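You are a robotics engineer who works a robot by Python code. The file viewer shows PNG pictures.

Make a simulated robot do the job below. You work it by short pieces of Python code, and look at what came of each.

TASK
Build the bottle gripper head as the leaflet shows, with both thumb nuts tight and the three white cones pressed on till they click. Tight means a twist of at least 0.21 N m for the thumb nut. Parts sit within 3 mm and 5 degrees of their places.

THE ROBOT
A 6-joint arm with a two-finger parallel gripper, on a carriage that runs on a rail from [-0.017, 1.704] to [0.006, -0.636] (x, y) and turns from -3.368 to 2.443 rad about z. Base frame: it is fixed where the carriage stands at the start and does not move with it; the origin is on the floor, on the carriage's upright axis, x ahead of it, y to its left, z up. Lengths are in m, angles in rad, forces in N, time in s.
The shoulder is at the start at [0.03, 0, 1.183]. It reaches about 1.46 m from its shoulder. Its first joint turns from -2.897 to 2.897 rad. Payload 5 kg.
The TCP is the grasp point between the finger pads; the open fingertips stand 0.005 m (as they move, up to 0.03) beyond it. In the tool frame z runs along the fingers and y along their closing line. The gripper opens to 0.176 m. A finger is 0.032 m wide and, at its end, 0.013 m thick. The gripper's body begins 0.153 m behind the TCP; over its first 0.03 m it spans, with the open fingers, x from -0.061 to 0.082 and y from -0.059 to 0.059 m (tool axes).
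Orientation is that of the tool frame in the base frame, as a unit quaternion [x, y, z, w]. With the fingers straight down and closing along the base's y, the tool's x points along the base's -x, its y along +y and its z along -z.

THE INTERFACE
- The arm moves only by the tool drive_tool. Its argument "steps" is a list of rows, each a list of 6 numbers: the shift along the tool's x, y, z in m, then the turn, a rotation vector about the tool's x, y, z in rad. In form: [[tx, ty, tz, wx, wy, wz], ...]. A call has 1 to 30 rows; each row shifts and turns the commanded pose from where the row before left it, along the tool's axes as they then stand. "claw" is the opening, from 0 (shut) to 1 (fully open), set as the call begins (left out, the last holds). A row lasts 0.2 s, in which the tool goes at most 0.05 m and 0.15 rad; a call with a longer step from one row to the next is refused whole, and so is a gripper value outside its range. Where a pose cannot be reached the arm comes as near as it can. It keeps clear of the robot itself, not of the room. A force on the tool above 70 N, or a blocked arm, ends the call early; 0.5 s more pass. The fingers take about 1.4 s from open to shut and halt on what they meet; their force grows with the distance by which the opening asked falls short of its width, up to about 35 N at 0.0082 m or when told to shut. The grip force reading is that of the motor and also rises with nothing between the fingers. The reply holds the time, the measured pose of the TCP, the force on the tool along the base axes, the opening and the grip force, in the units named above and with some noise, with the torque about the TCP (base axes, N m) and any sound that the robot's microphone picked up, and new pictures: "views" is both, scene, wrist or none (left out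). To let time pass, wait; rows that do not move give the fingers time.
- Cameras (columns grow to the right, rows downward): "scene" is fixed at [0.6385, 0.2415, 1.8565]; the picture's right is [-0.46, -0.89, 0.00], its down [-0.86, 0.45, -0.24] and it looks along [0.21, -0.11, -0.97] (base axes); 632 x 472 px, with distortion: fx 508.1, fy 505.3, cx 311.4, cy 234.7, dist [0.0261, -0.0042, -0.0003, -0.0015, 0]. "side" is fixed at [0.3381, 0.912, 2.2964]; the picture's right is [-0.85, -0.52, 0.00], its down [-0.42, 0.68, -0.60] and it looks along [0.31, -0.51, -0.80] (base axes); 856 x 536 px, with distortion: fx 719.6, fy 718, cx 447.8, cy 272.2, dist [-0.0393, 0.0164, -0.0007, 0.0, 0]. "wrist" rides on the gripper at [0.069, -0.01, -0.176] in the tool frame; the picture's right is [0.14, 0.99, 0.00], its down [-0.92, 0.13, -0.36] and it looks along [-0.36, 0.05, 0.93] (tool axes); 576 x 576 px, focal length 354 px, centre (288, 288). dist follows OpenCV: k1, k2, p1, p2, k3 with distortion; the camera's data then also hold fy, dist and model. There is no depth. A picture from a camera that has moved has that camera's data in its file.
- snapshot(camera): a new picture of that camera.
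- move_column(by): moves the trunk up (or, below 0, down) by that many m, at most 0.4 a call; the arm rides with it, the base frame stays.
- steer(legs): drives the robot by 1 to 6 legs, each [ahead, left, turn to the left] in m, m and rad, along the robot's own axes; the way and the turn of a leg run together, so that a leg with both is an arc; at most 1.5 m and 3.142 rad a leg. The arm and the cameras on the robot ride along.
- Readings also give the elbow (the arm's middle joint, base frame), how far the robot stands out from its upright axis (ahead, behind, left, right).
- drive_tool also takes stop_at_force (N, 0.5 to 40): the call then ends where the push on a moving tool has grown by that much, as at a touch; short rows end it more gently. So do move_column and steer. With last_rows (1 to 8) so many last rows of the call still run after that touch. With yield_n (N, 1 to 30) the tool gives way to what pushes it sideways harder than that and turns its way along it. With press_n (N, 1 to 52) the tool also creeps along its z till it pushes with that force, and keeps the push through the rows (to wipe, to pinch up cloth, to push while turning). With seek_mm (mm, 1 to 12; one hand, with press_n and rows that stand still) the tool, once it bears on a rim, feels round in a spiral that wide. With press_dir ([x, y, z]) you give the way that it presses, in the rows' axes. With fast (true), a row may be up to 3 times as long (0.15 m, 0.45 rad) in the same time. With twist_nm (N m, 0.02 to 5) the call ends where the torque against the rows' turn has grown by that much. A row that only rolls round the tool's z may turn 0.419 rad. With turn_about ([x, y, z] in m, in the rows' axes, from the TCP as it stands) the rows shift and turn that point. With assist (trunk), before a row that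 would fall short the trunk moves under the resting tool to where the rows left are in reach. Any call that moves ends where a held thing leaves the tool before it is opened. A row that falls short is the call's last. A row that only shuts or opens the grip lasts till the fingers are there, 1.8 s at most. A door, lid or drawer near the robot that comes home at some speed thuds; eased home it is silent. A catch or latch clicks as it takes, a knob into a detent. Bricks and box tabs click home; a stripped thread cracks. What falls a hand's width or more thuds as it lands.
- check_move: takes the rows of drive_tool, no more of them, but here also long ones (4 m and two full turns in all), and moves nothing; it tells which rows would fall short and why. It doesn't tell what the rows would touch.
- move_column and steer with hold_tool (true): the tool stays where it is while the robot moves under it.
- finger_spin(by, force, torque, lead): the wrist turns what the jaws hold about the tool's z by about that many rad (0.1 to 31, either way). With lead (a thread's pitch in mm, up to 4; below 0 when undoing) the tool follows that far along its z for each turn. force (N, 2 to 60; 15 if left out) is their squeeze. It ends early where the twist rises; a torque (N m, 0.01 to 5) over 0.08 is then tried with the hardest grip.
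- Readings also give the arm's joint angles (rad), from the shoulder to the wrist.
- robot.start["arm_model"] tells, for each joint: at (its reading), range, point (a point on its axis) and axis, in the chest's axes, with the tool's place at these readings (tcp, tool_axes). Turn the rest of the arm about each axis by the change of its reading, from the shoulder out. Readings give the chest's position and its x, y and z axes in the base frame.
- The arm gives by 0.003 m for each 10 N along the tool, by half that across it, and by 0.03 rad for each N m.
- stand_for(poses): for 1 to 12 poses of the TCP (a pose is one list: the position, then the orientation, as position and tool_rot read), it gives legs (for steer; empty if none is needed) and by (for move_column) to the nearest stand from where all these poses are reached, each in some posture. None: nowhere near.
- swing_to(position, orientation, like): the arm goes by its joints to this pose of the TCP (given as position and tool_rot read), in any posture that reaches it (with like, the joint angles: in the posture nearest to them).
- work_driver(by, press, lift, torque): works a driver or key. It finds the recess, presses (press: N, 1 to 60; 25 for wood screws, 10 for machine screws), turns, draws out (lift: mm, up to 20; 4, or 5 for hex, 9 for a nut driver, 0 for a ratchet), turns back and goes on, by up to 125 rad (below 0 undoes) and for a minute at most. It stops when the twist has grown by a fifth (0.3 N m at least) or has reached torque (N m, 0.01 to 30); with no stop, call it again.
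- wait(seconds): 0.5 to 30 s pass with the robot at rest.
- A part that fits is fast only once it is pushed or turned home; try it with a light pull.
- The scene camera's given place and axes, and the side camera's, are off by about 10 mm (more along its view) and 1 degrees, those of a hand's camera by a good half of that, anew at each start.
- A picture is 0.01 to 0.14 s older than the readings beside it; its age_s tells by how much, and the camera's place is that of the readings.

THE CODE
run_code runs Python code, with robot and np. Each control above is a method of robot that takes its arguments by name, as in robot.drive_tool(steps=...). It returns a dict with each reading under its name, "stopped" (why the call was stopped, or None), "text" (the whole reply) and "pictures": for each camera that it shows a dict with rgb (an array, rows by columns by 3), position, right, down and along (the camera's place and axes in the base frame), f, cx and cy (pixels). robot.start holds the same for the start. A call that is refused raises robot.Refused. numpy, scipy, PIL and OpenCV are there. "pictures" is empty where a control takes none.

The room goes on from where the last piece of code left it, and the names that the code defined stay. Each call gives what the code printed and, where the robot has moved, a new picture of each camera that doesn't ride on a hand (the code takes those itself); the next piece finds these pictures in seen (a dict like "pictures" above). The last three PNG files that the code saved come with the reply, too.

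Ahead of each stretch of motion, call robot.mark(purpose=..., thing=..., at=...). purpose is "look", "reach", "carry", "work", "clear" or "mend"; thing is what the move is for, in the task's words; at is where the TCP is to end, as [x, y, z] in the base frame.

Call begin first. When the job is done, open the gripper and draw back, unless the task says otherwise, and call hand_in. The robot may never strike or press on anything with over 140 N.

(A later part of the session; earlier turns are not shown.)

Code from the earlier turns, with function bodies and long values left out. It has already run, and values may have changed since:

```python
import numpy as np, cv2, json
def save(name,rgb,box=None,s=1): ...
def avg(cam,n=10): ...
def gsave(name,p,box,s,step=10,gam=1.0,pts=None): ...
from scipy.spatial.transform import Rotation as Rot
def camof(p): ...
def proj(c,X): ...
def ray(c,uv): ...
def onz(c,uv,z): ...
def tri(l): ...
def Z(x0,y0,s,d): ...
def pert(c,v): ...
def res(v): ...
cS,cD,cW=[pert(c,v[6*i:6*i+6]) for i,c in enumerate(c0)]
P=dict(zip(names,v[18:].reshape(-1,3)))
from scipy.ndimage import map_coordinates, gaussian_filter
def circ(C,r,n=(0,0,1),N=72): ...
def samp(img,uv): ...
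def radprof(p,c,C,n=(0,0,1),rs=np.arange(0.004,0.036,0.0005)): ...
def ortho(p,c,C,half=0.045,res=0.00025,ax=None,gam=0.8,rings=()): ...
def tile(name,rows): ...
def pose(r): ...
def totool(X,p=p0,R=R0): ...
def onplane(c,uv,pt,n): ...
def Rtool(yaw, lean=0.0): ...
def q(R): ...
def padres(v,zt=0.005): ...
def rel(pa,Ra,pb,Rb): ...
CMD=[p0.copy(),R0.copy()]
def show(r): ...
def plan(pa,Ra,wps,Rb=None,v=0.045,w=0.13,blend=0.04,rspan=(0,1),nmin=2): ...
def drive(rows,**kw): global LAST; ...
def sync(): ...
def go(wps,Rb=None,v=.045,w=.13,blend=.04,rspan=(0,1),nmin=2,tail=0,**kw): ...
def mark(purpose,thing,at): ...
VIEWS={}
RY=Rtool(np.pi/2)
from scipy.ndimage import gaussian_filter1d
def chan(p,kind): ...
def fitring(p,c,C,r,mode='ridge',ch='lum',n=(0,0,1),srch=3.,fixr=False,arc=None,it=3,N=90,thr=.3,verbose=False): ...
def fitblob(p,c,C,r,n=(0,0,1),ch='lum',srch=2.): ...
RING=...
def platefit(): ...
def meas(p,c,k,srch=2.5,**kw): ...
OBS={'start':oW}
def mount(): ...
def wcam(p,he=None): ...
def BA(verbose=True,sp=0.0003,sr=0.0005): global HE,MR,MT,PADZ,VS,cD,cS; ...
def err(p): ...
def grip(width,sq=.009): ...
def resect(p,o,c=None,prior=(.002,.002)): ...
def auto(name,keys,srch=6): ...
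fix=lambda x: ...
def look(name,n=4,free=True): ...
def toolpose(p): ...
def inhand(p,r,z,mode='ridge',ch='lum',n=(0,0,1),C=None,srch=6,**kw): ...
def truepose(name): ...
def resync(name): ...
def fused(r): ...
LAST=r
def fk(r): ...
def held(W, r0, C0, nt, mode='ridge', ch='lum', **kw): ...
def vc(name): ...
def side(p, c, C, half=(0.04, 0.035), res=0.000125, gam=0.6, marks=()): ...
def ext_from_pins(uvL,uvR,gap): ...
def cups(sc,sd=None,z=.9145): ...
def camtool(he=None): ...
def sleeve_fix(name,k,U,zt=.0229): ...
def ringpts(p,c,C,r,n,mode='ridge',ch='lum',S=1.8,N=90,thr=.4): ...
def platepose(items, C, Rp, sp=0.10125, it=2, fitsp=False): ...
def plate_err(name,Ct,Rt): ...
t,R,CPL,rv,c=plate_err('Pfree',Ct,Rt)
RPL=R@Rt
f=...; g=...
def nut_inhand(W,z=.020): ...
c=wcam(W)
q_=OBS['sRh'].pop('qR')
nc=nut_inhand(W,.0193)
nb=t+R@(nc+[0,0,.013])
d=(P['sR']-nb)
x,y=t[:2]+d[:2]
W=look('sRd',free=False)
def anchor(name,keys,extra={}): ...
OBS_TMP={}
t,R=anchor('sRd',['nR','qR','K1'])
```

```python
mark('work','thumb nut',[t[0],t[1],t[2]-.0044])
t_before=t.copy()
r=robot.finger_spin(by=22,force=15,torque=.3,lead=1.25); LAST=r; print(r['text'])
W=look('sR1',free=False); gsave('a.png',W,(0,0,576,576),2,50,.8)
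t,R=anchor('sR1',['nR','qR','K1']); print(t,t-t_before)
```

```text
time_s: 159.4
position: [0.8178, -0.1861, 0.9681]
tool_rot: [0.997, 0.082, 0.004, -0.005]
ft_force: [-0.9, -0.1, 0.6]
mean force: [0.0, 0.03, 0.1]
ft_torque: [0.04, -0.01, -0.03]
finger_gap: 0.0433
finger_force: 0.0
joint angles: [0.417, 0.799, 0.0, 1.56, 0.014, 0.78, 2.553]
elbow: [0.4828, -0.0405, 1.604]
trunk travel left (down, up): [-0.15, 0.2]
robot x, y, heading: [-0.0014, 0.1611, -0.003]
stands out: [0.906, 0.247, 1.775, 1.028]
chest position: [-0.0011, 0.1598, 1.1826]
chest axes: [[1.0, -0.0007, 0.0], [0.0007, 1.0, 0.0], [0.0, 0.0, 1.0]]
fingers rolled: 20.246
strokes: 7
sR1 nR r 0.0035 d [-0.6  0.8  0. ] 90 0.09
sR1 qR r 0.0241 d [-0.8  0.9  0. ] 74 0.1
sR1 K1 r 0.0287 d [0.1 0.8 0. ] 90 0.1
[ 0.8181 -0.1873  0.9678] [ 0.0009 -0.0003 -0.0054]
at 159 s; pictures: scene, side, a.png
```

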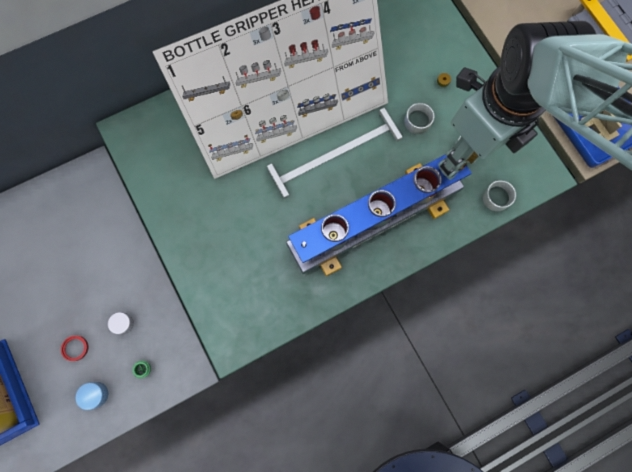

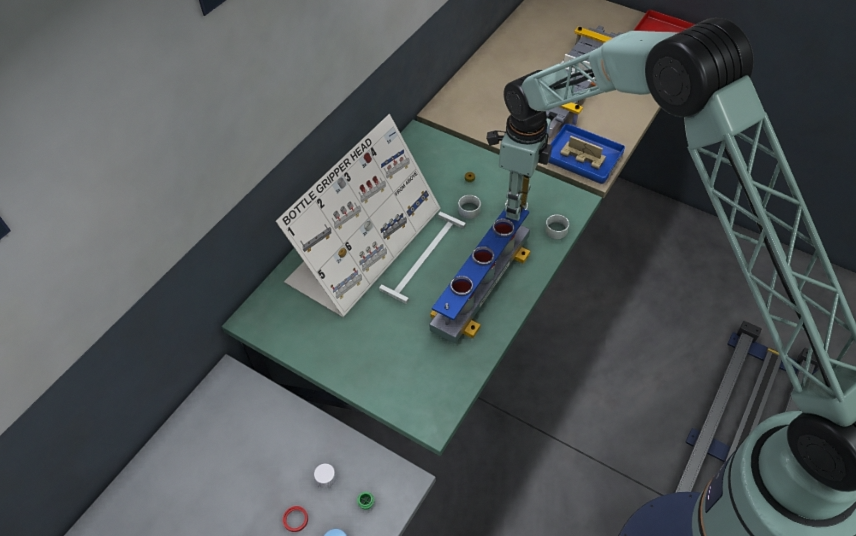

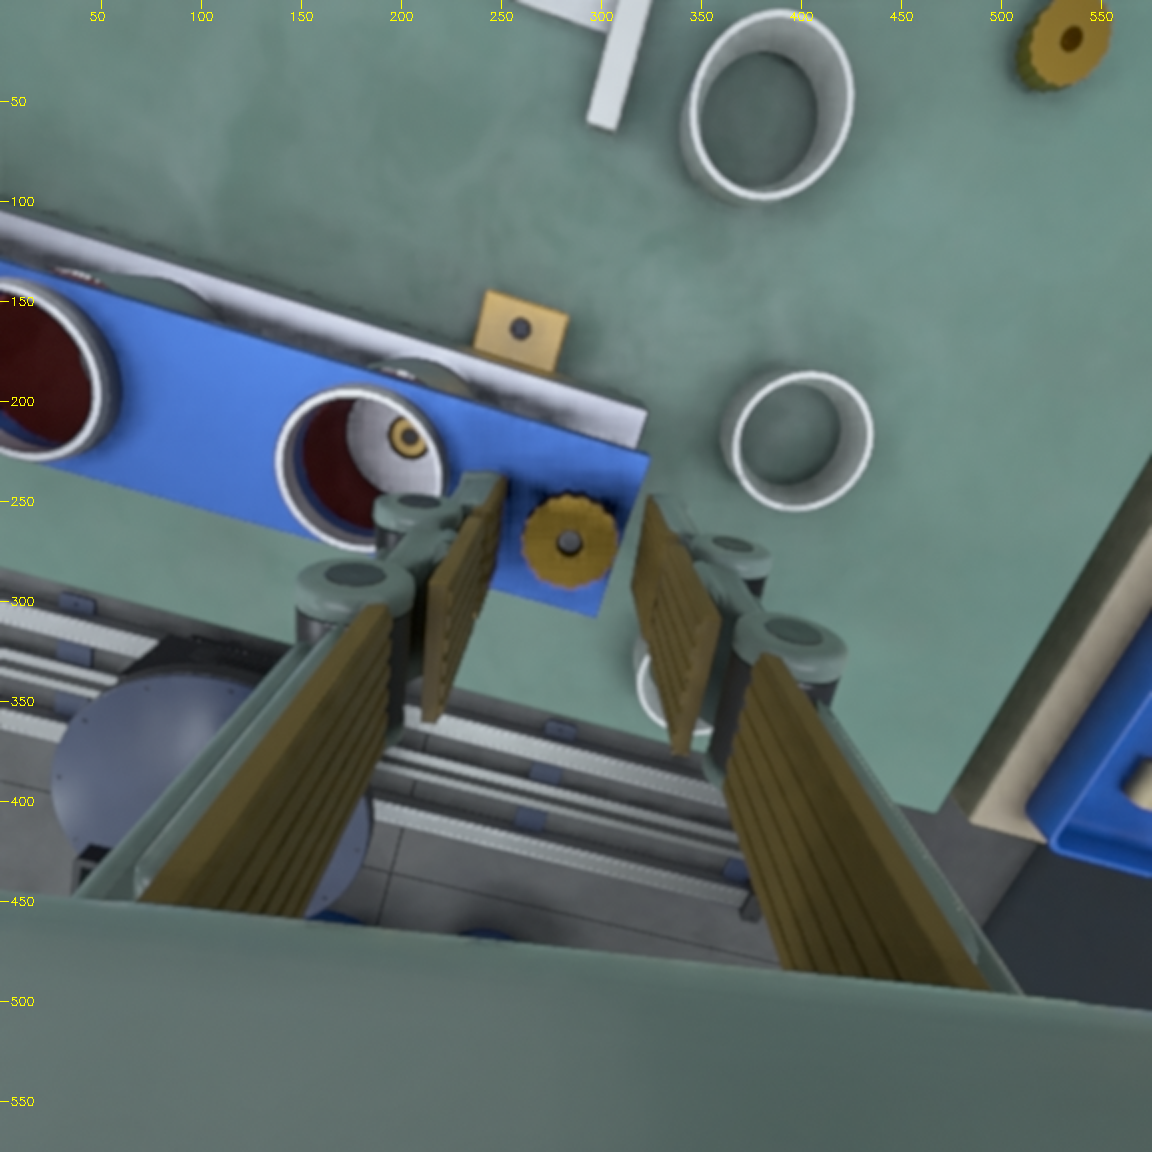

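```python
auto('sR1',['nR','K1','K2'],4); c=wcam(W); OBS['sR1']['N2']=fitring(W,c,P['N2'],.0039,'out','r',srch=3)['uv']; OBS['sR1'].update(Z(0,0,2,dict(fFR=(520,328),bFR=(648,410))))
BA(sp=.0007,sr=.001,verbose=False); print(P['N2'],P['sR'],P['K1'])
def vc2(name):
    return resect(VIEWS[name],OBS.get(name,OBS_TMP.get(name)),prior=(.0007,.0012))[0]
def nut_h(name,s,z0):
    W=VIEWS[name]; c=vc2(name)
    st_=fitring(W,c,s,.003,'in','lum',srch=2); g=fitring(W,c,np.r_[s[:2],z0],.0149,'in','yel',srch=3)
    # height at which the nut's centre lies over the stud's centre
    d=ray(c,g['uv'])[0]; ax=st_['C']; lam=((ax-c['t'])[:2]@d[:2])/(d[:2]@d[:2]); X=c['t']+d*lam
    print(name,'stud',st_['C'],st_['r'],'nut r',g['r'],'nut top',X,'above stud mm',round((X[2]-s[2])*1000,2)); return X
nut_h('sRd',P['sR'],.953); nut_h('sR1',P['sR'],.949)
ims=[]
for nm in ['sRh','sRd','sR1']:
    c=vc2(nm); a,d=side(None,c,P['N2'])
    im=ortho(VIEWS[nm],c,P['N2']+d*.0148-[0,0,.005],half=(.02,.02),res=.0001,ax=(a,np.array([0,0,-1.])),gam=.55)
    for z in range(0,18,2): cv2.line(im,(190,int((15+z)/.1)),(210 if z%10 else 230,int((15+z)/.1)),(0,255,0),1)
    ims.append(im)
tile('a.png',[ims]); gsave('b.png',W,(240,220,330,320),9,10,.7)
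```

```text
sR1 nR r 0.0035 d [-0.6  0.8  0. ] 90 0.09
sR1 K1 r 0.0287 d [0.1 0.8 0. ] 90 0.1
sR1 K2 r 0.0286 d [-0.2  0.4  0. ] 90 0.1
rms 0.83 HE [-0.0006  0.002  -0.      0.0006 -0.0033 -0.0019] sd [0.0002 0.0002 0.004  0.0008 0.0007 0.0009] 
VS [-0.0009 -0.0032  0.0035 -0.0072  0.0124 -0.0063 -0.0003 -0.0021 -0.0071  0.0074 -0.     -0.0019] 
pad [ 0.0157 -0.0404  0.0162  0.0176 -0.0437] {'start': (0.1761, np.float64(0.0043)), 'C3h': (0.0911, np.float64(0.0265))}
[ 1.025  -0.3166  0.8335] [ 0.8174 -0.1878  0.9454] [ 0.9675 -0.2166  0.8481]
sRd stud [ 0.8174 -0.1883  0.9454] 0.0029959777913116064 nut r 0.014954639684779643 nut top [ 0.8177 -0.1883  0.9514] above stud mm 5.92
sR1 stud [ 0.8165 -0.1873  0.9454] 0.002998607652511364 nut r 0.014529915504228642 nut top [ 0.8165 -0.1874  0.9463] above stud mm 0.87
at 159 s; pictures: a.png, b.png
```

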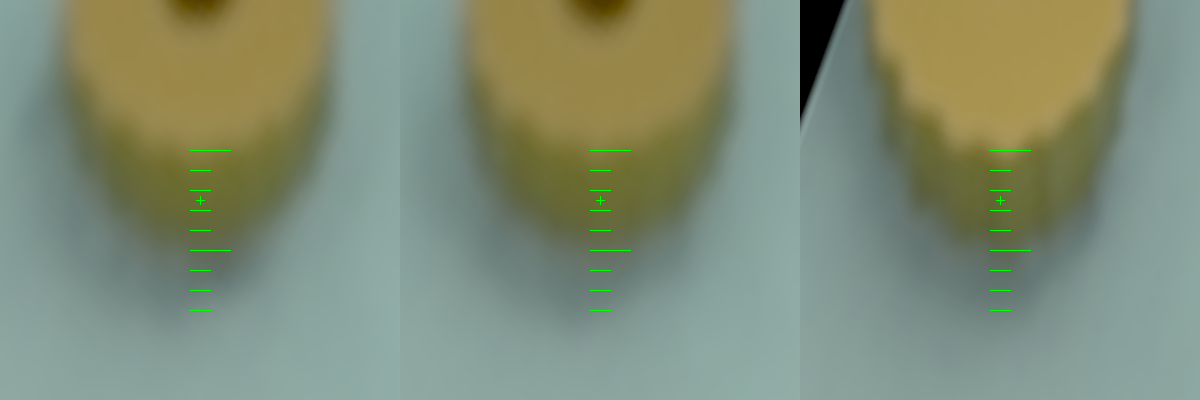

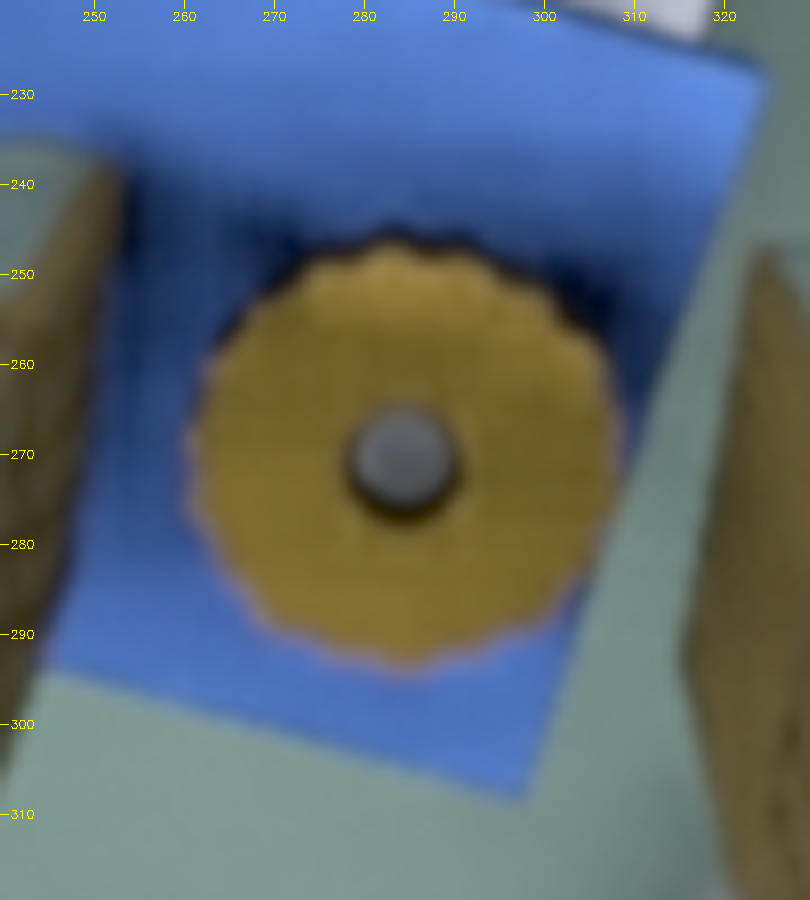

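```python
def hp(im): 
    g=im.astype(float).mean(2); return gaussian_filter(g,2)-gaussian_filter(g,12)
def orthof(p,c,C,half,res=.0005):
    u=np.arange(-half[0],half[0],res); v=np.arange(-half[1],half[1],res); U_,V_=np.meshgrid(u,v)
    X=np.array(C)+U_[...,None]*[1,0,0]+V_[...,None]*[0,1,0]
    uv=proj(c,X.reshape(-1,3)).reshape(U_.shape+(2,)).astype(np.float32)
    return cv2.remap(np.asarray(p['rgb'],np.float32),uv[...,0],uv[...,1],cv2.INTER_CUBIC)
for a,b,C,h in [('C3h','mid',[.79,.29],(.02,.03)),('C3g','S1g',[.78,.33],(.025,.04)),('C2g','mid',[.95,.35],(.04,.03)),('C3h','ULh',[.73,.34],(.04,.03)),('nRh','Ph',[.89,-.02],(.012,.05)),('N1g','sRh',[.95,-.38],(.03,.025)),('mid','ULh',[.98,.27],(.04,.03)),('sR1','N1g',[.90,-.21],(.02,.025))]:
    try:
        ca=vc2(a) if a!='Ph' else wcam(VIEWS[a]); cb=vc2(b) if b!='Ph' else wcam(VIEWS[b]); zs=np.arange(.812,.830,.0005); sc_=[]
        for z in zs:
            A=hp(orthof(VIEWS[a],ca,C+[z],h))[10:-10,10:-10]; B=hp(orthof(VIEWS[b],cb,C+[z],h))[10:-10,10:-10]; sc_.append(np.corrcoef(A.ravel(),B.ravel())[0,1])
        print(a,b,zs[np.argmax(sc_)].round(4),np.max(sc_).round(2),np.min(sc_).round(2))
    except Exception as e: print(a,b,e)
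# table's front edge from views at different x
def edge_pts(nm,X0,X1,nrm,ch='lum',S=.006):
    c=vc2(nm); img=chan(VIEWS[nm],ch); out=[]
    for s in np.linspace(0,1,12):
        X=np.array(X0)*(1-s)+np.array(X1)*s; ts=np.arange(-S,S,.00005); uv=proj(c,X+ts[:,None]*nrm)
        pr=gaussian_filter1d(samp(img,uv),10,order=1); out.append(uv[np.argmax(np.abs(pr))])
    return c,np.array(out)
for z in [.817,.820,.823]:
    o=[]
    for nm,y0,y1 in [('C3h',.26,.36),('C3g',.26,.33),('S1g',.27,.36),('mid',.2,.3),('ULh',.15,.3)]:
        c,uv=edge_pts(nm,[.671,y0,.82],[.671,y1,.82],np.array([1.,0,0])); o.append(np.median(onz(c,uv,z)[:,0]).round(4))
    print('front edge at z',z,o)
for z in [.930,.9315,.933]:
    o=[]
    for nm in ['sRh','sRd','sR1']:
        row=[]
        for sg in [-1,1]:
            X0=P['qR']+RPL[:,0]*.029*sg; c,uv=edge_pts(nm,np.r_[X0[0]-.0005,-.08,.9315],np.r_[X0[0]-.0008,-.055,.9315],np.array([1.,0,0]),'blue',.003); row.append(np.median(onz(c,uv,z)[:,0]).round(4))
        o.append(row)
    print('plate edges at z',z,np.array(o).ravel())
```

```text
C3h mid 0.8175 0.61 0.16
C3g S1g 0.814 0.32 0.0
C2g mid 0.817 0.11 0.07
numpy/lib/_function_base_impl.py:3065: RuntimeWarning: invalid value encountered in divide
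  c /= stddev[:, None]
numpy/lib/_function_base_impl.py:3066: RuntimeWarning: invalid value encountered in divide
  c /= stddev[None, :]
C3h ULh 0.812 nan nan
nRh Ph 0.8125 0.19 -0.06
N1g sRh 0.812 0.06 -0.15
mid ULh 0.822 0.18 0.09
sR1 N1g 0.8185 0.73 0.54
front edge at z 0.817 [np.float64(0.6733), np.float64(0.6737), np.float64(0.6725), np.float64(0.674), np.float64(0.6745)]
front edge at z 0.82 [np.float64(0.6738), np.float64(0.6742), np.float64(0.6747), np.float64(0.6754), np.float64(0.6756)]
front edge at z 0.823 [np.float64(0.6742), np.float64(0.6747), np.float64(0.6768), np.float64(0.6769), np.float64(0.6767)]
plate edges at z 0.93 [0.7872 0.8457 0.7872 0.8456 0.7862 0.8446]
plate edges at z 0.9315 [0.7874 0.8455 0.7873 0.8454 0.7868 0.8448]
plate edges at z 0.933 [0.7875 0.8453 0.7875 0.8452 0.7875 0.8451]
at 159 s; pictures: none, as the robot has not moved
```

```python
def collars(n=6):
    S_,D_=avg('scene',n),avg('side',n); out={}
    for k in ['qL','qM','qR']:
        f=fitring(S_,cS,P[k],.024,'ridge','lum',srch=2.5); g=fitring(D_,cD,P[k],.024,'ridge','lum',srch=2.5)
        if f and g: out[k]=tri([(cS,f['uv']),(cD,g['uv'])]); print(k,out[k],((out[k]-P[k])*1000).round(1),round(f['mad'],2),round(g['mad'],2))
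    return out,S_,D_
Q1,S_,D_=collars()
gsave('a.png',D_,(420,190,545,335),7,10,.7)
c=vc2('sR1'); print(fitring(W,c,P['qM'],.024,'ridge','lum',srch=3),fitring(W,c,P['qR'],.024,'ridge','lum',srch=3))
for nm in ['sRd','sR1']:
    f=fitring(VIEWS[nm],camtool(),[0,0,.0193],.0039,'out','r',srch=3,arc=lambda d:d[:,0]<0); g=fitring(VIEWS[nm],camtool(),[0,0,.0193],.0149,'in','r',srch=3,arc=lambda d:np.abs(d[:,0])>.008); print(nm,f['C'],f['r'],g['C'],g['r'],g['uv'])
```

```text
qL [0.8147 0.0822 0.9415] [ 0.3  0.1 -0.1] 0.1 0.1
qM [ 0.8162 -0.0196  0.9399] [ 0.4 -0.3 -1.6] 0.09 0.19
qR [ 0.8173 -0.1214  0.9391] [ 0.3 -0.7 -2.4] 0.1 0.11
{'C': array([ 0.8152, -0.019 ,  0.9415]), 'r': np.float64(0.023846400613650235), 'uv': array([  5.9952, 186.9199]), 'n': 47, 'mad': 0.08989813801832289} {'C': array([ 0.8166, -0.1204,  0.9415]), 'r': np.float64(0.02404876845895026), 'uv': array([179.0908, 236.5997]), 'n': 74, 'mad': 0.09796238397226821}
sRd [-0.0004  0.      0.0193] 0.003891889061029308 [-0.0005  0.0004  0.0193] 0.014833979991361232 [285.0296 270.7107]
sR1 [-0.001  -0.      0.0193] 0.004134246806600719 [-0.0012  0.0003  0.0193] 0.014930861902174021 [284.7115 271.8115]
at 159 s; pictures: a.png
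```

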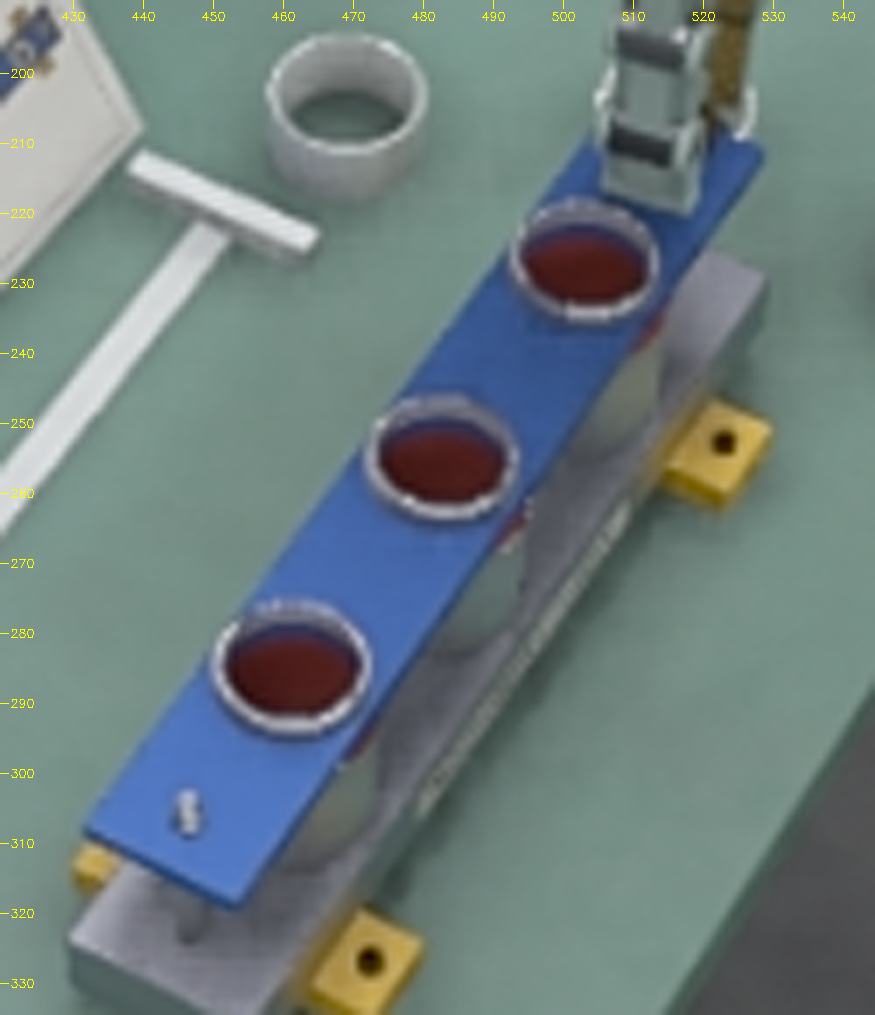

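```python
DREF=D_
def lend(D):
    # shift of the plate's near end in the side picture, as height
    g=lambda p: chan(p,'blue')[300:325,428:462].astype(np.float32)
    A,B=g(DREF),g(D); A/=A.max(); B/=B.max()
    M=np.eye(2,3,dtype=np.float32); cv2.findTransformECC(A,B,M,cv2.MOTION_TRANSLATION,(3,100,1e-6),None,1)
    k=(proj(cD,[.8137,.17,.9325])-proj(cD,[.8137,.17,.9315]))[0]; return M[:,2], M[1,2]/k[1]
mark('work','thumb nut',[t[0],t[1],t[2]-.001])
r=robot.finger_spin(by=6,force=15,torque=.3,lead=1.25); LAST=r; print(r['text'])
W=look('sR2',free=False); gsave('a.png',W,(0,0,576,576),2,50,.8)
print('L end',lend(avg('side',4)))
t,R=anchor('sR2',['nR','qR','K1','K2']); print(t)
```

```text
time_s: 184.3
position: [0.8163, -0.1861, 0.9678]
tool_rot: [0.976, 0.22, 0.003, 0.0]
ft_force: [-0.6, -1.3, 0.3]
mean force: [0.05, 0.3, 0.12]
ft_torque: [-0.03, -0.01, -0.03]
finger_gap: 0.0421
finger_force: 0.0
joint angles: [0.415, 0.799, 0.0, 1.564, 0.003, 0.775, 2.283]
elbow: [0.4805, -0.0419, 1.6028]
trunk travel left (down, up): [-0.15, 0.2]
robot x, y, heading: [-0.0014, 0.1611, -0.003]
stands out: [0.897, 0.247, 1.775, 1.028]
chest position: [-0.0011, 0.1598, 1.1826]
chest axes: [[1.0, -0.0007, 0.0], [0.0007, 1.0, 0.0], [0.0, 0.0, 1.0]]
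fingers rolled: 6.004
strokes: 3
L end (array([ 0.1893, -0.2444], dtype=float32), np.float64(1.0093893782548173))
sR2 nR r 0.0035 d [-1.2  0.8  0. ] 90 0.01
sR2 qR r 0.0241 d [-1.4  0.9  0. ] 88 0.1
sR2 K1 r 0.0287 d [-0.6  0.6  0. ] 90 0.09
sR2 K2 r 0.0286 d [-0.9  0.3  0. ] 80 0.09
[ 0.8174 -0.1874  0.9669]
at 184 s; pictures: scene, side, a.png
```

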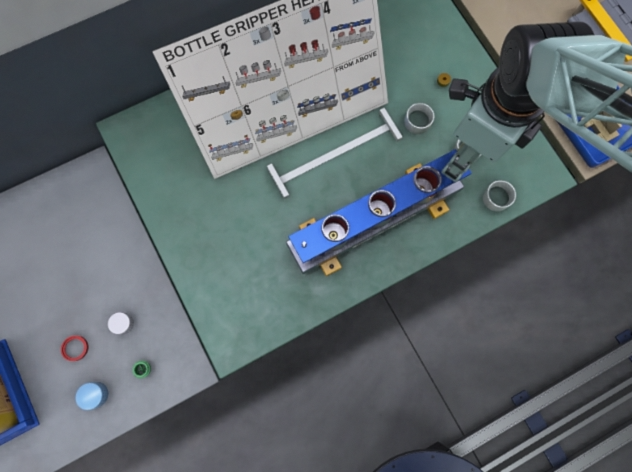

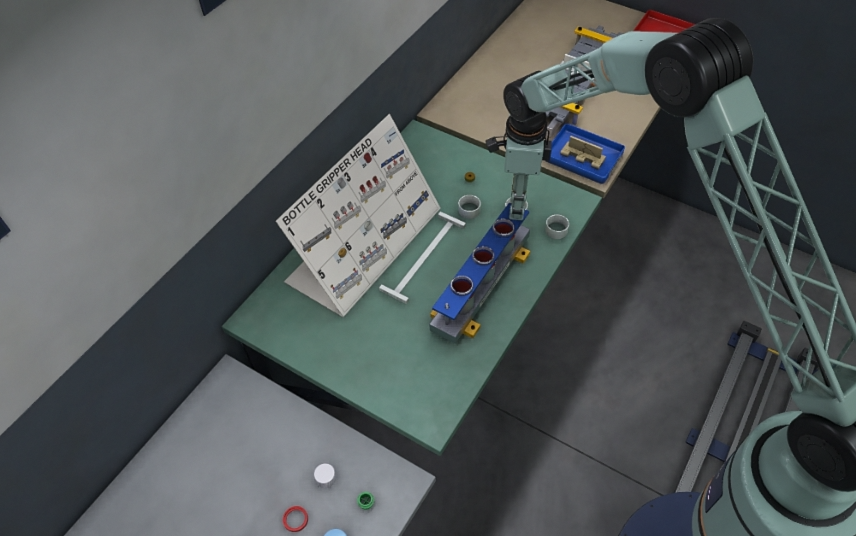

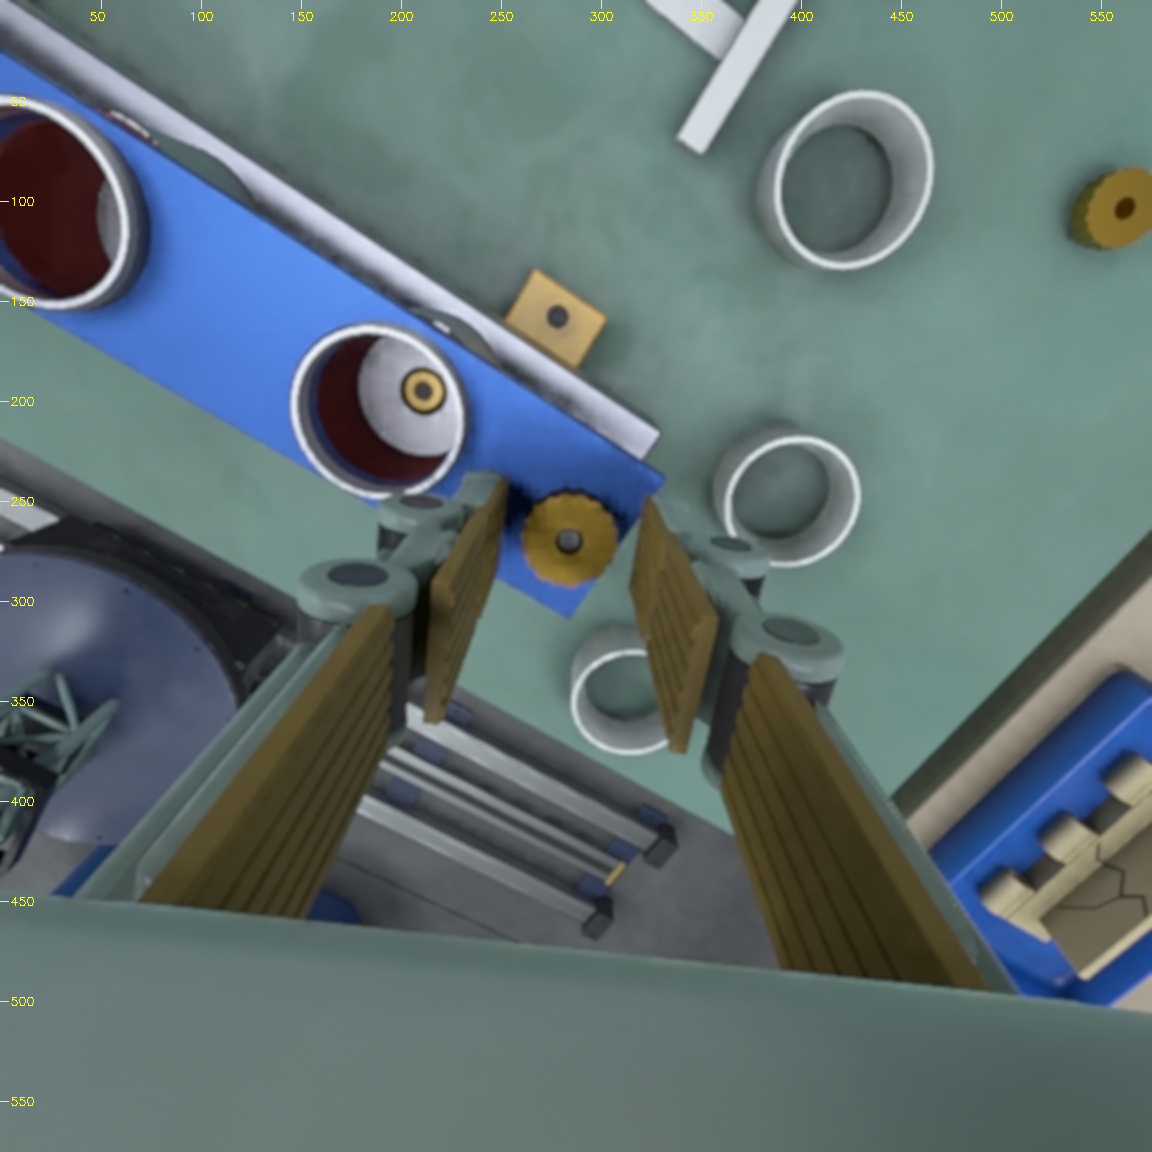

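```python
print(proj(cD,[.8137,.17,.9325])-proj(cD,[.8137,.17,.9315]),proj(cD,[.8147,.17,.9315])-proj(cD,[.8137,.17,.9315]),proj(cD,[.8137,.171,.9315])-proj(cD,[.8137,.17,.9315]))
nut_h('sR2',P['sR'],.947)
Q2,S2_,D2_=collars()
def shift(A,B,box):
    g=lambda p: chan(p,'blue')[box[1]:box[3],box[0]:box[2]].astype(np.float32)
    a,b=g(A),g(B); M=np.eye(2,3,dtype=np.float32); cv2.findTransformECC(a/a.max(),b/b.max(),M,cv2.MOTION_TRANSLATION,(3,100,1e-6),None,1); return M[:,2]
def lend3(Sa,Da,Sb,Db):
    X=np.array([.8137,.16,.9315]); return (tri([(cS,proj(cS,X)[0]+shift(Sa,Sb,(282,225,320,266))),(cD,proj(cD,X)[0]+shift(Da,Db,(428,298,462,325)))])-X)*1000
print(lend3(S_,DREF,S2_,D2_))
im=[cv2.resize(np.clip(255*(VIEWS[n]['rgb'][235:305,250:320]/255)**.6,0,255).astype(np.uint8),None,fx=7,fy=7,interpolation=cv2.INTER_CUBIC) for n in ['sRd','sR1','sR2']]
tile('a.png',[im])
```

```text
[[-0.0047 -0.2421]] [[-0.3784 -0.1946]] [[-0.2349  0.3189]]
sR2 stud [ 0.8169 -0.1875  0.9454] 0.0028946358200161474 nut r 0.014567172135945359 nut top [ 0.8169 -0.1875  0.945 ] above stud mm -0.39
qL [0.8144 0.0818 0.9421] [-0.1 -0.3  0.5] 0.11 0.1
qM [ 0.8158 -0.0196  0.9411] [ 0.1 -0.3 -0.4] 0.09 0.11
qR [ 0.8173 -0.1215  0.9388] [ 0.3 -0.8 -2.7] 0.18 0.12
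[-0.5724 -0.0524  1.3091]
at 184 s; pictures: a.png
```

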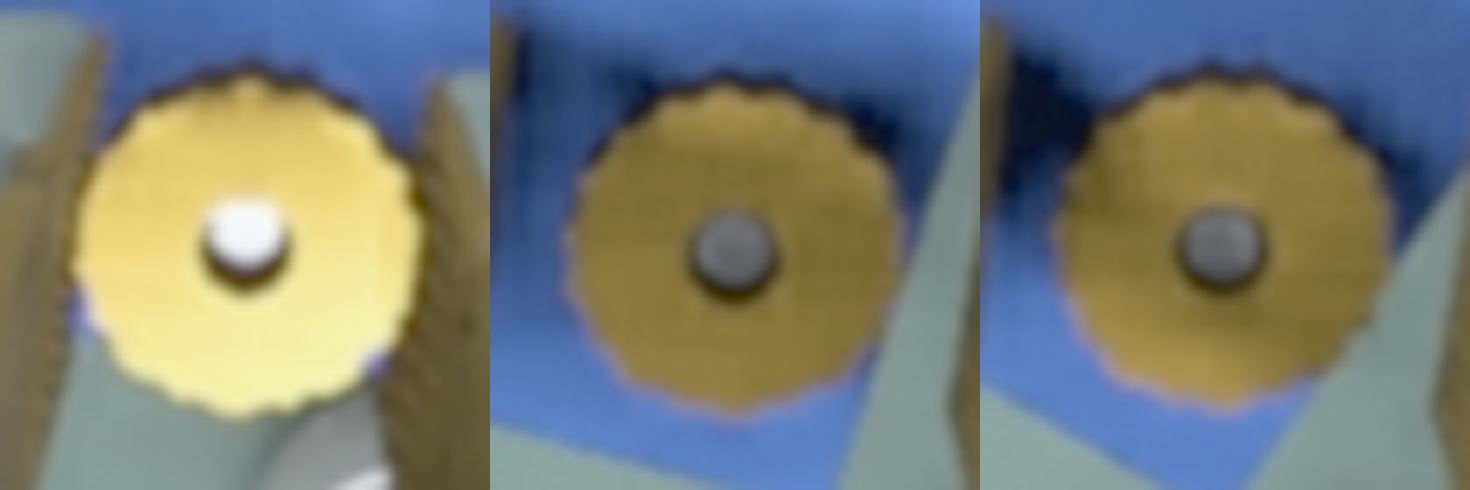

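```python
S3_,D3_=avg('scene',12),avg('side',12)
print(lend3(S_,DREF,S3_,D3_))
for nm in ['sRh','sRd','sR1','sR2']:
    c=vc2(nm); print(nm,[ (k,None if f is None else ((f['C']-P[k])*1000).round(2)) for k in ['qM','qR'] for f in [fitring(VIEWS[nm],c,P[k],.024,'ridge','lum',srch=3,fixr=True)]])
up=lambda p,b,s: cv2.resize(np.clip(255*(p['rgb'][b[1]:b[3],b[0]:b[2]]/255)**.7,0,255).astype(np.uint8),None,fx=s,fy=s,interpolation=cv2.INTER_CUBIC)
b=(425,270,480,325); df=lambda A,B,b: cv2.resize(np.clip(128+3*(A['rgb']-B['rgb'])[b[1]:b[3],b[0]:b[2]],0,255).astype(np.uint8),None,fx=9,fy=9,interpolation=cv2.INTER_CUBIC)
b2=(282,210,337,265)
tile('a.png',[[up(DREF,b,9),up(D3_,b,9),df(D3_,DREF,b)],[up(S_,b2,9),up(S3_,b2,9),df(S3_,S_,b2)]])
```

```text
[-0.5627 -0.0164  1.3439]
sRh [('qM', None), ('qR', array([ 0.1 , -0.18,  0.  ]))]
sRd [('qM', None), ('qR', array([0.  , 0.04, 0.  ]))]
sR1 [('qM', array([-0.55,  0.48,  0.  ])), ('qR', array([-0.46,  0.28,  0.  ]))]
sR2 [('qM', array([-0.56,  0.26,  0.  ])), ('qR', array([-0.09,  0.03,  0.  ]))]
at 184 s; pictures: a.png
```

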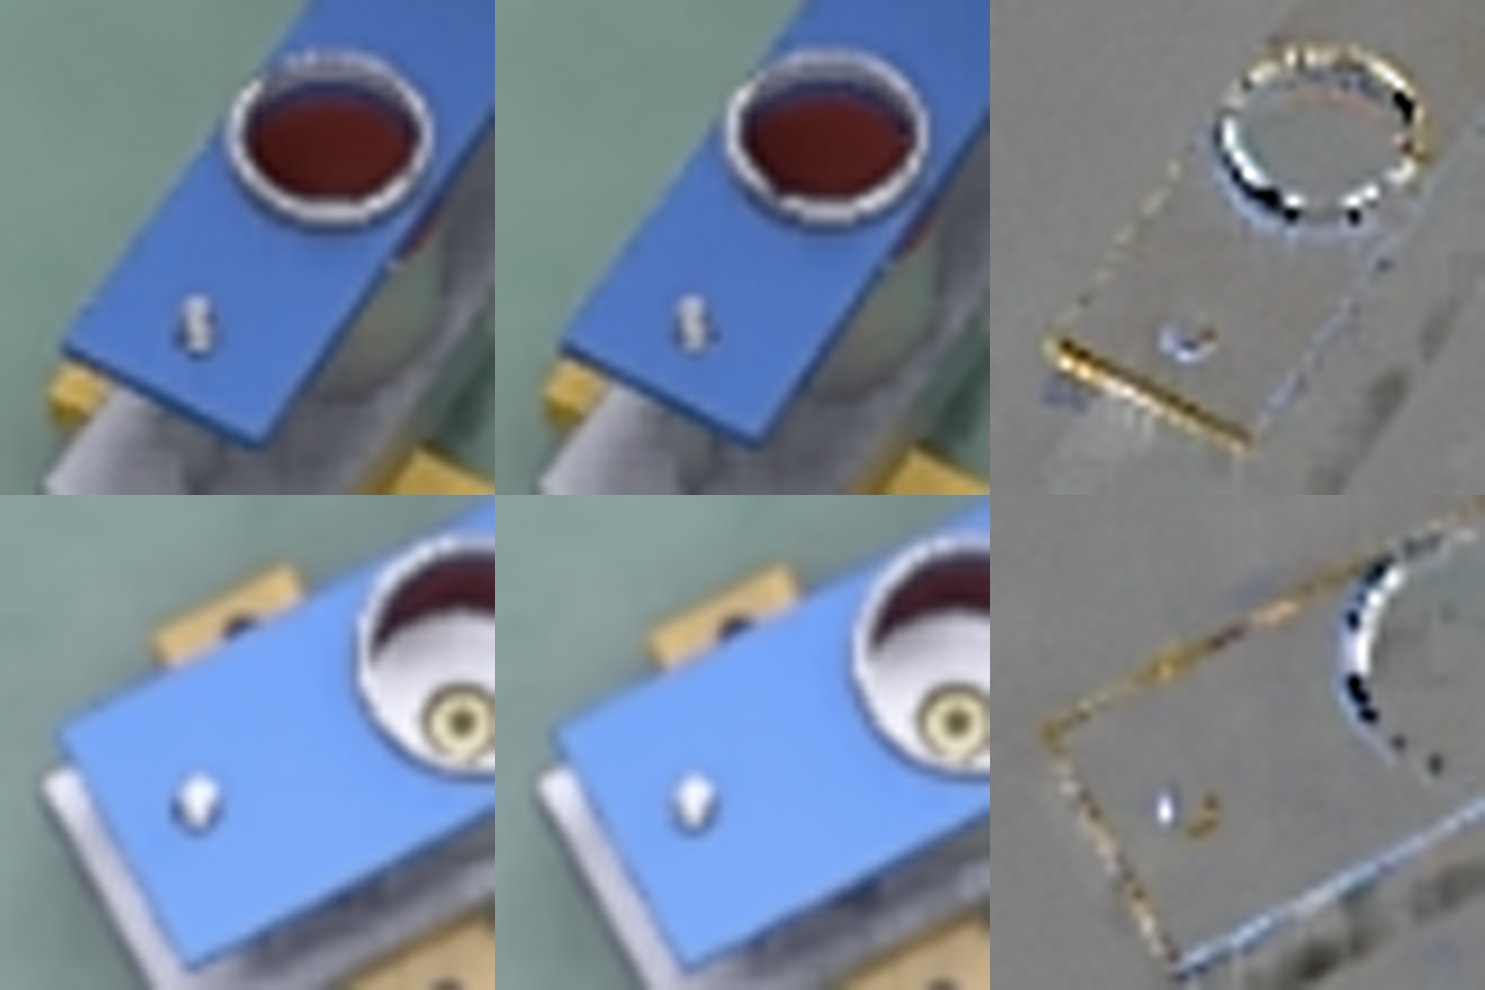

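```python
def yawof(R): return np.arctan2(R[1,0],R[0,0])
CMD[0]=t.copy(); CMD[1]=Rtool(yawof(R)); print(np.degrees(yawof(R)),Rot.from_matrix(R@CMD[1].T).as_rotvec())
tg=np.r_[P['N2'][:2],.859]
mark('reach','thumb nut',tg-[0,0,.006])
rows,ps,Rs=plan(CMD[0],CMD[1],[[t[0],t[1],1.015],[tg[0]-.005,tg[1]+.003,.95],tg],RY,.04,.13,.04,(.12,.8))
print(robot.check_move(steps=[[float(x) for x in r] for r in rows])['text'])
drive(rows,claw=.255)
W=look('N2g',free=False); gsave('a.png',W,(0,0,576,576),2,50,.8)
auto('N2g',['K1'],5); c=wcam(W); f=fitring(W,c,P['N2'],.0149,'in','yel',srch=6); print(f)
OBS['N2g']['N2']=f['uv']; t,R=truepose('N2g'); nt_=totool(P['N2'],t,R); print(t,nt_,Rot.from_matrix(R@CMD[1].T).as_rotvec())
```

```text
25.283009702422618 [ 0.0005 -0.006  -0.    ]
every row is in reach
t 187.7 p [ 1.0254 -0.3138  0.8606] cmd-p mm [-0.4 -2.8 -1.6] rot err [-0.0099  0.0014  0.    ] F [0.1, 0.2, -1.1] T [-0.01, 0.02, 0.01] gap 0.0445 grip 0.0 stop None
    ["joints allow a turn about the tool's z of: [1.745, -4.014]"]
N2g K1 r 0.0291 d [ 0.3 -0.5  0. ] 73 0.15
{'C': array([ 1.0247, -0.3168,  0.8335]), 'r': np.float64(0.01485761157482366), 'uv': array([282.4423, 268.9727]), 'n': 90, 'mad': 0.19926869120693888}
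[ 1.0257 -0.3144  0.8615] [-0.0024 -0.0009  0.028 ] [ 0.0109 -0.0042  0.0016]
at 188 s; pictures: scene, side, a.png
```

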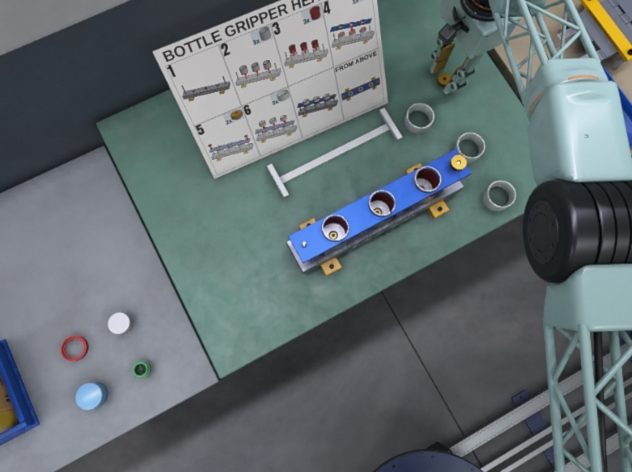

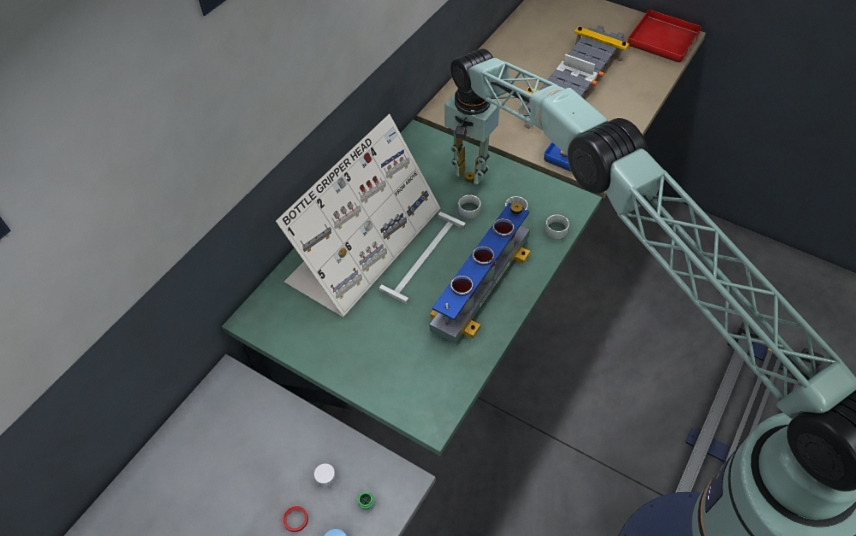

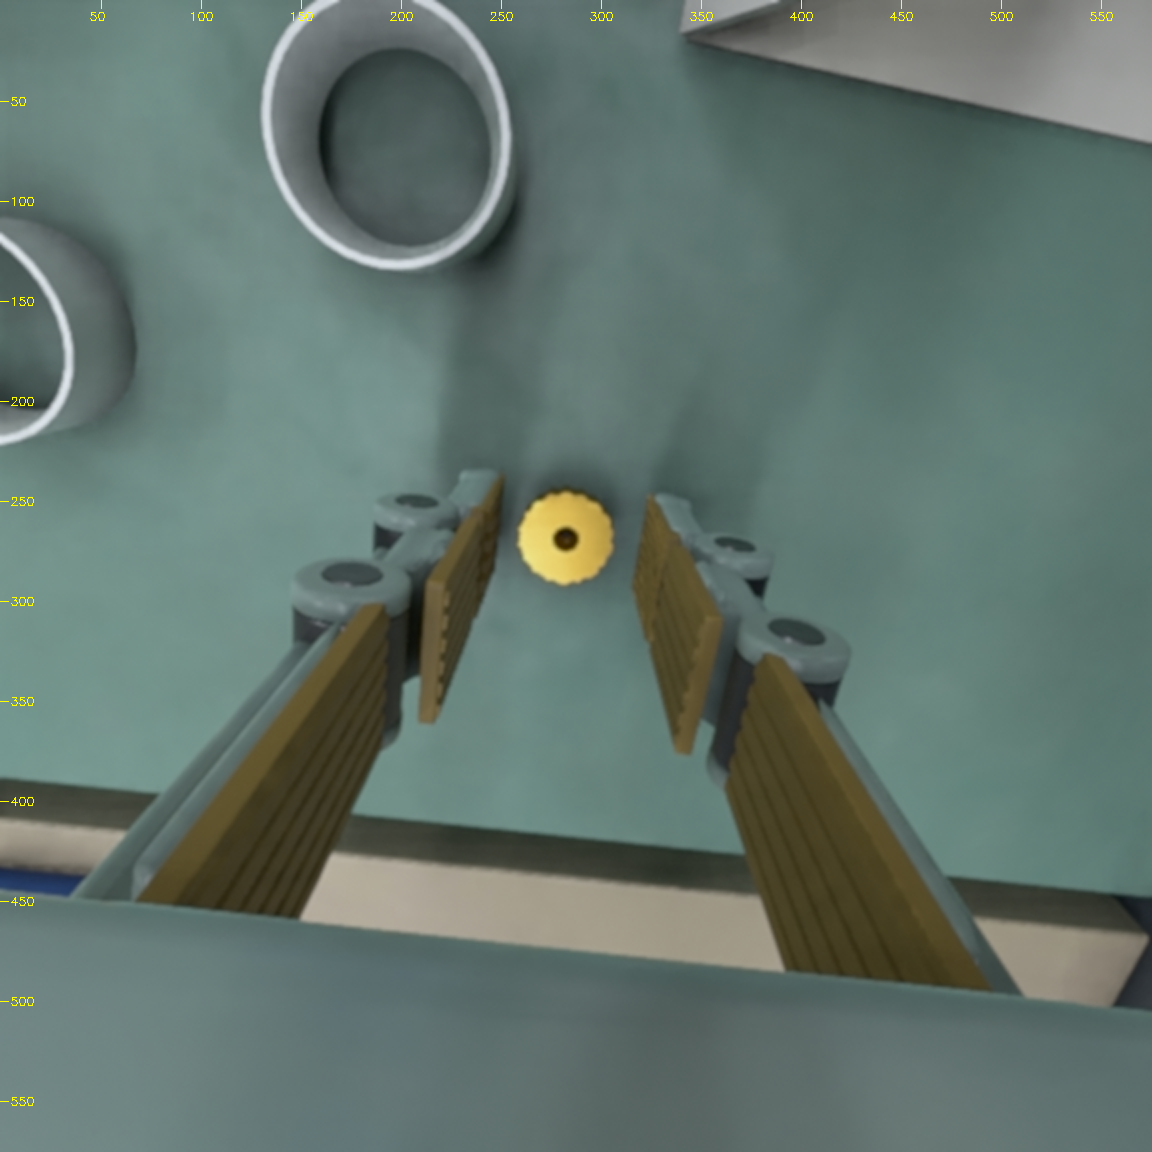

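```python
CMD[0]=t.copy(); CMD[1]=Rot.from_rotvec([.008,-.003,.001]).as_matrix()@CMD[1]
tg=P['N2']+[0,0,.020]
go([tg],RY,v=.005)
grip(.030,.010)
W=look('N2c'); nc=nut_inhand(W)
if abs(LAST['finger_gap']-.029)<.003:
    s=P['sL']; tg=np.r_[s[:2],s[2]+.006+.0155]-RY@nc
    mark('carry','thumb nut',tg-[0,0,.013])
    go([[CMD[0][0]-.005,CMD[0][1]+.003,.95],[tg[0]+.06,tg[1]-.13,1.02],[tg[0],tg[1],1.015],tg],RY,blend=.045,v=.045)
    W=look('sLh',free=False); gsave('a.png',W,(0,0,576,576),2,50,.8); nc=nut_inhand(W)
    auto('sLh',['nL','qL','qM'],4)
```

```text
t 188.5 p [ 1.0242 -0.318   0.8534] cmd-p mm [0.8 1.4 0.1] rot err [ 0.     -0.     -0.0028] F [0.1, -0.7, 0.0] T [-0.02, 0.04, 0.02] gap 0.0445 grip 0.1 stop None
    ["joints allow a turn about the tool's z of: [1.745, -4.014]"]
t 189.6 p [ 1.0241 -0.3179  0.8534] cmd-p mm [0.9 1.3 0.1] rot err [-0.0014  0.0014 -0.0028] F [-0.4, -0.9, 0.1] T [0.04, 0.03, -0.01] gap 0.0283 grip 34.1 stop None
    ['mean force: [-0.19, -0.09, -0.05]', "joints allow a turn about the tool's z of: [1.745, -4.014]"]
nut [-0.0002  0.0002  0.02  ] 0.00384571413961405 [-0.0001  0.0002  0.02  ] 0.014820882969603558 0.30477046321259477
t 193.3 p [0.8122 0.1489 0.983 ] cmd-p mm [ 1.3 -0.3  3.6] rot err [ 0.0014 -0.0014 -0.0028] F [0.4, 0.3, 0.5] T [0.0, -0.03, 0.01] gap 0.0283 grip 33.7 stop None
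    ["joints allow a turn about the tool's z of: [1.396, -4.538]"]
nut [-0.0002  0.0002  0.02  ] 0.0038969443610745924 [0.0002 0.0004 0.02  ] 0.0148951354232121 0.31035400382505224
sLh nL r 0.0054 d [ 2.1 -1.4  0. ] 36 0.35
sLh qL r 0.0241 d [-0.2 -0.4  0. ] 81 0.0
sLh qM r 0.024 d [ 0.1 -0.4  0. ] 85 0.1
at 193 s; pictures: scene, side, a.png
```

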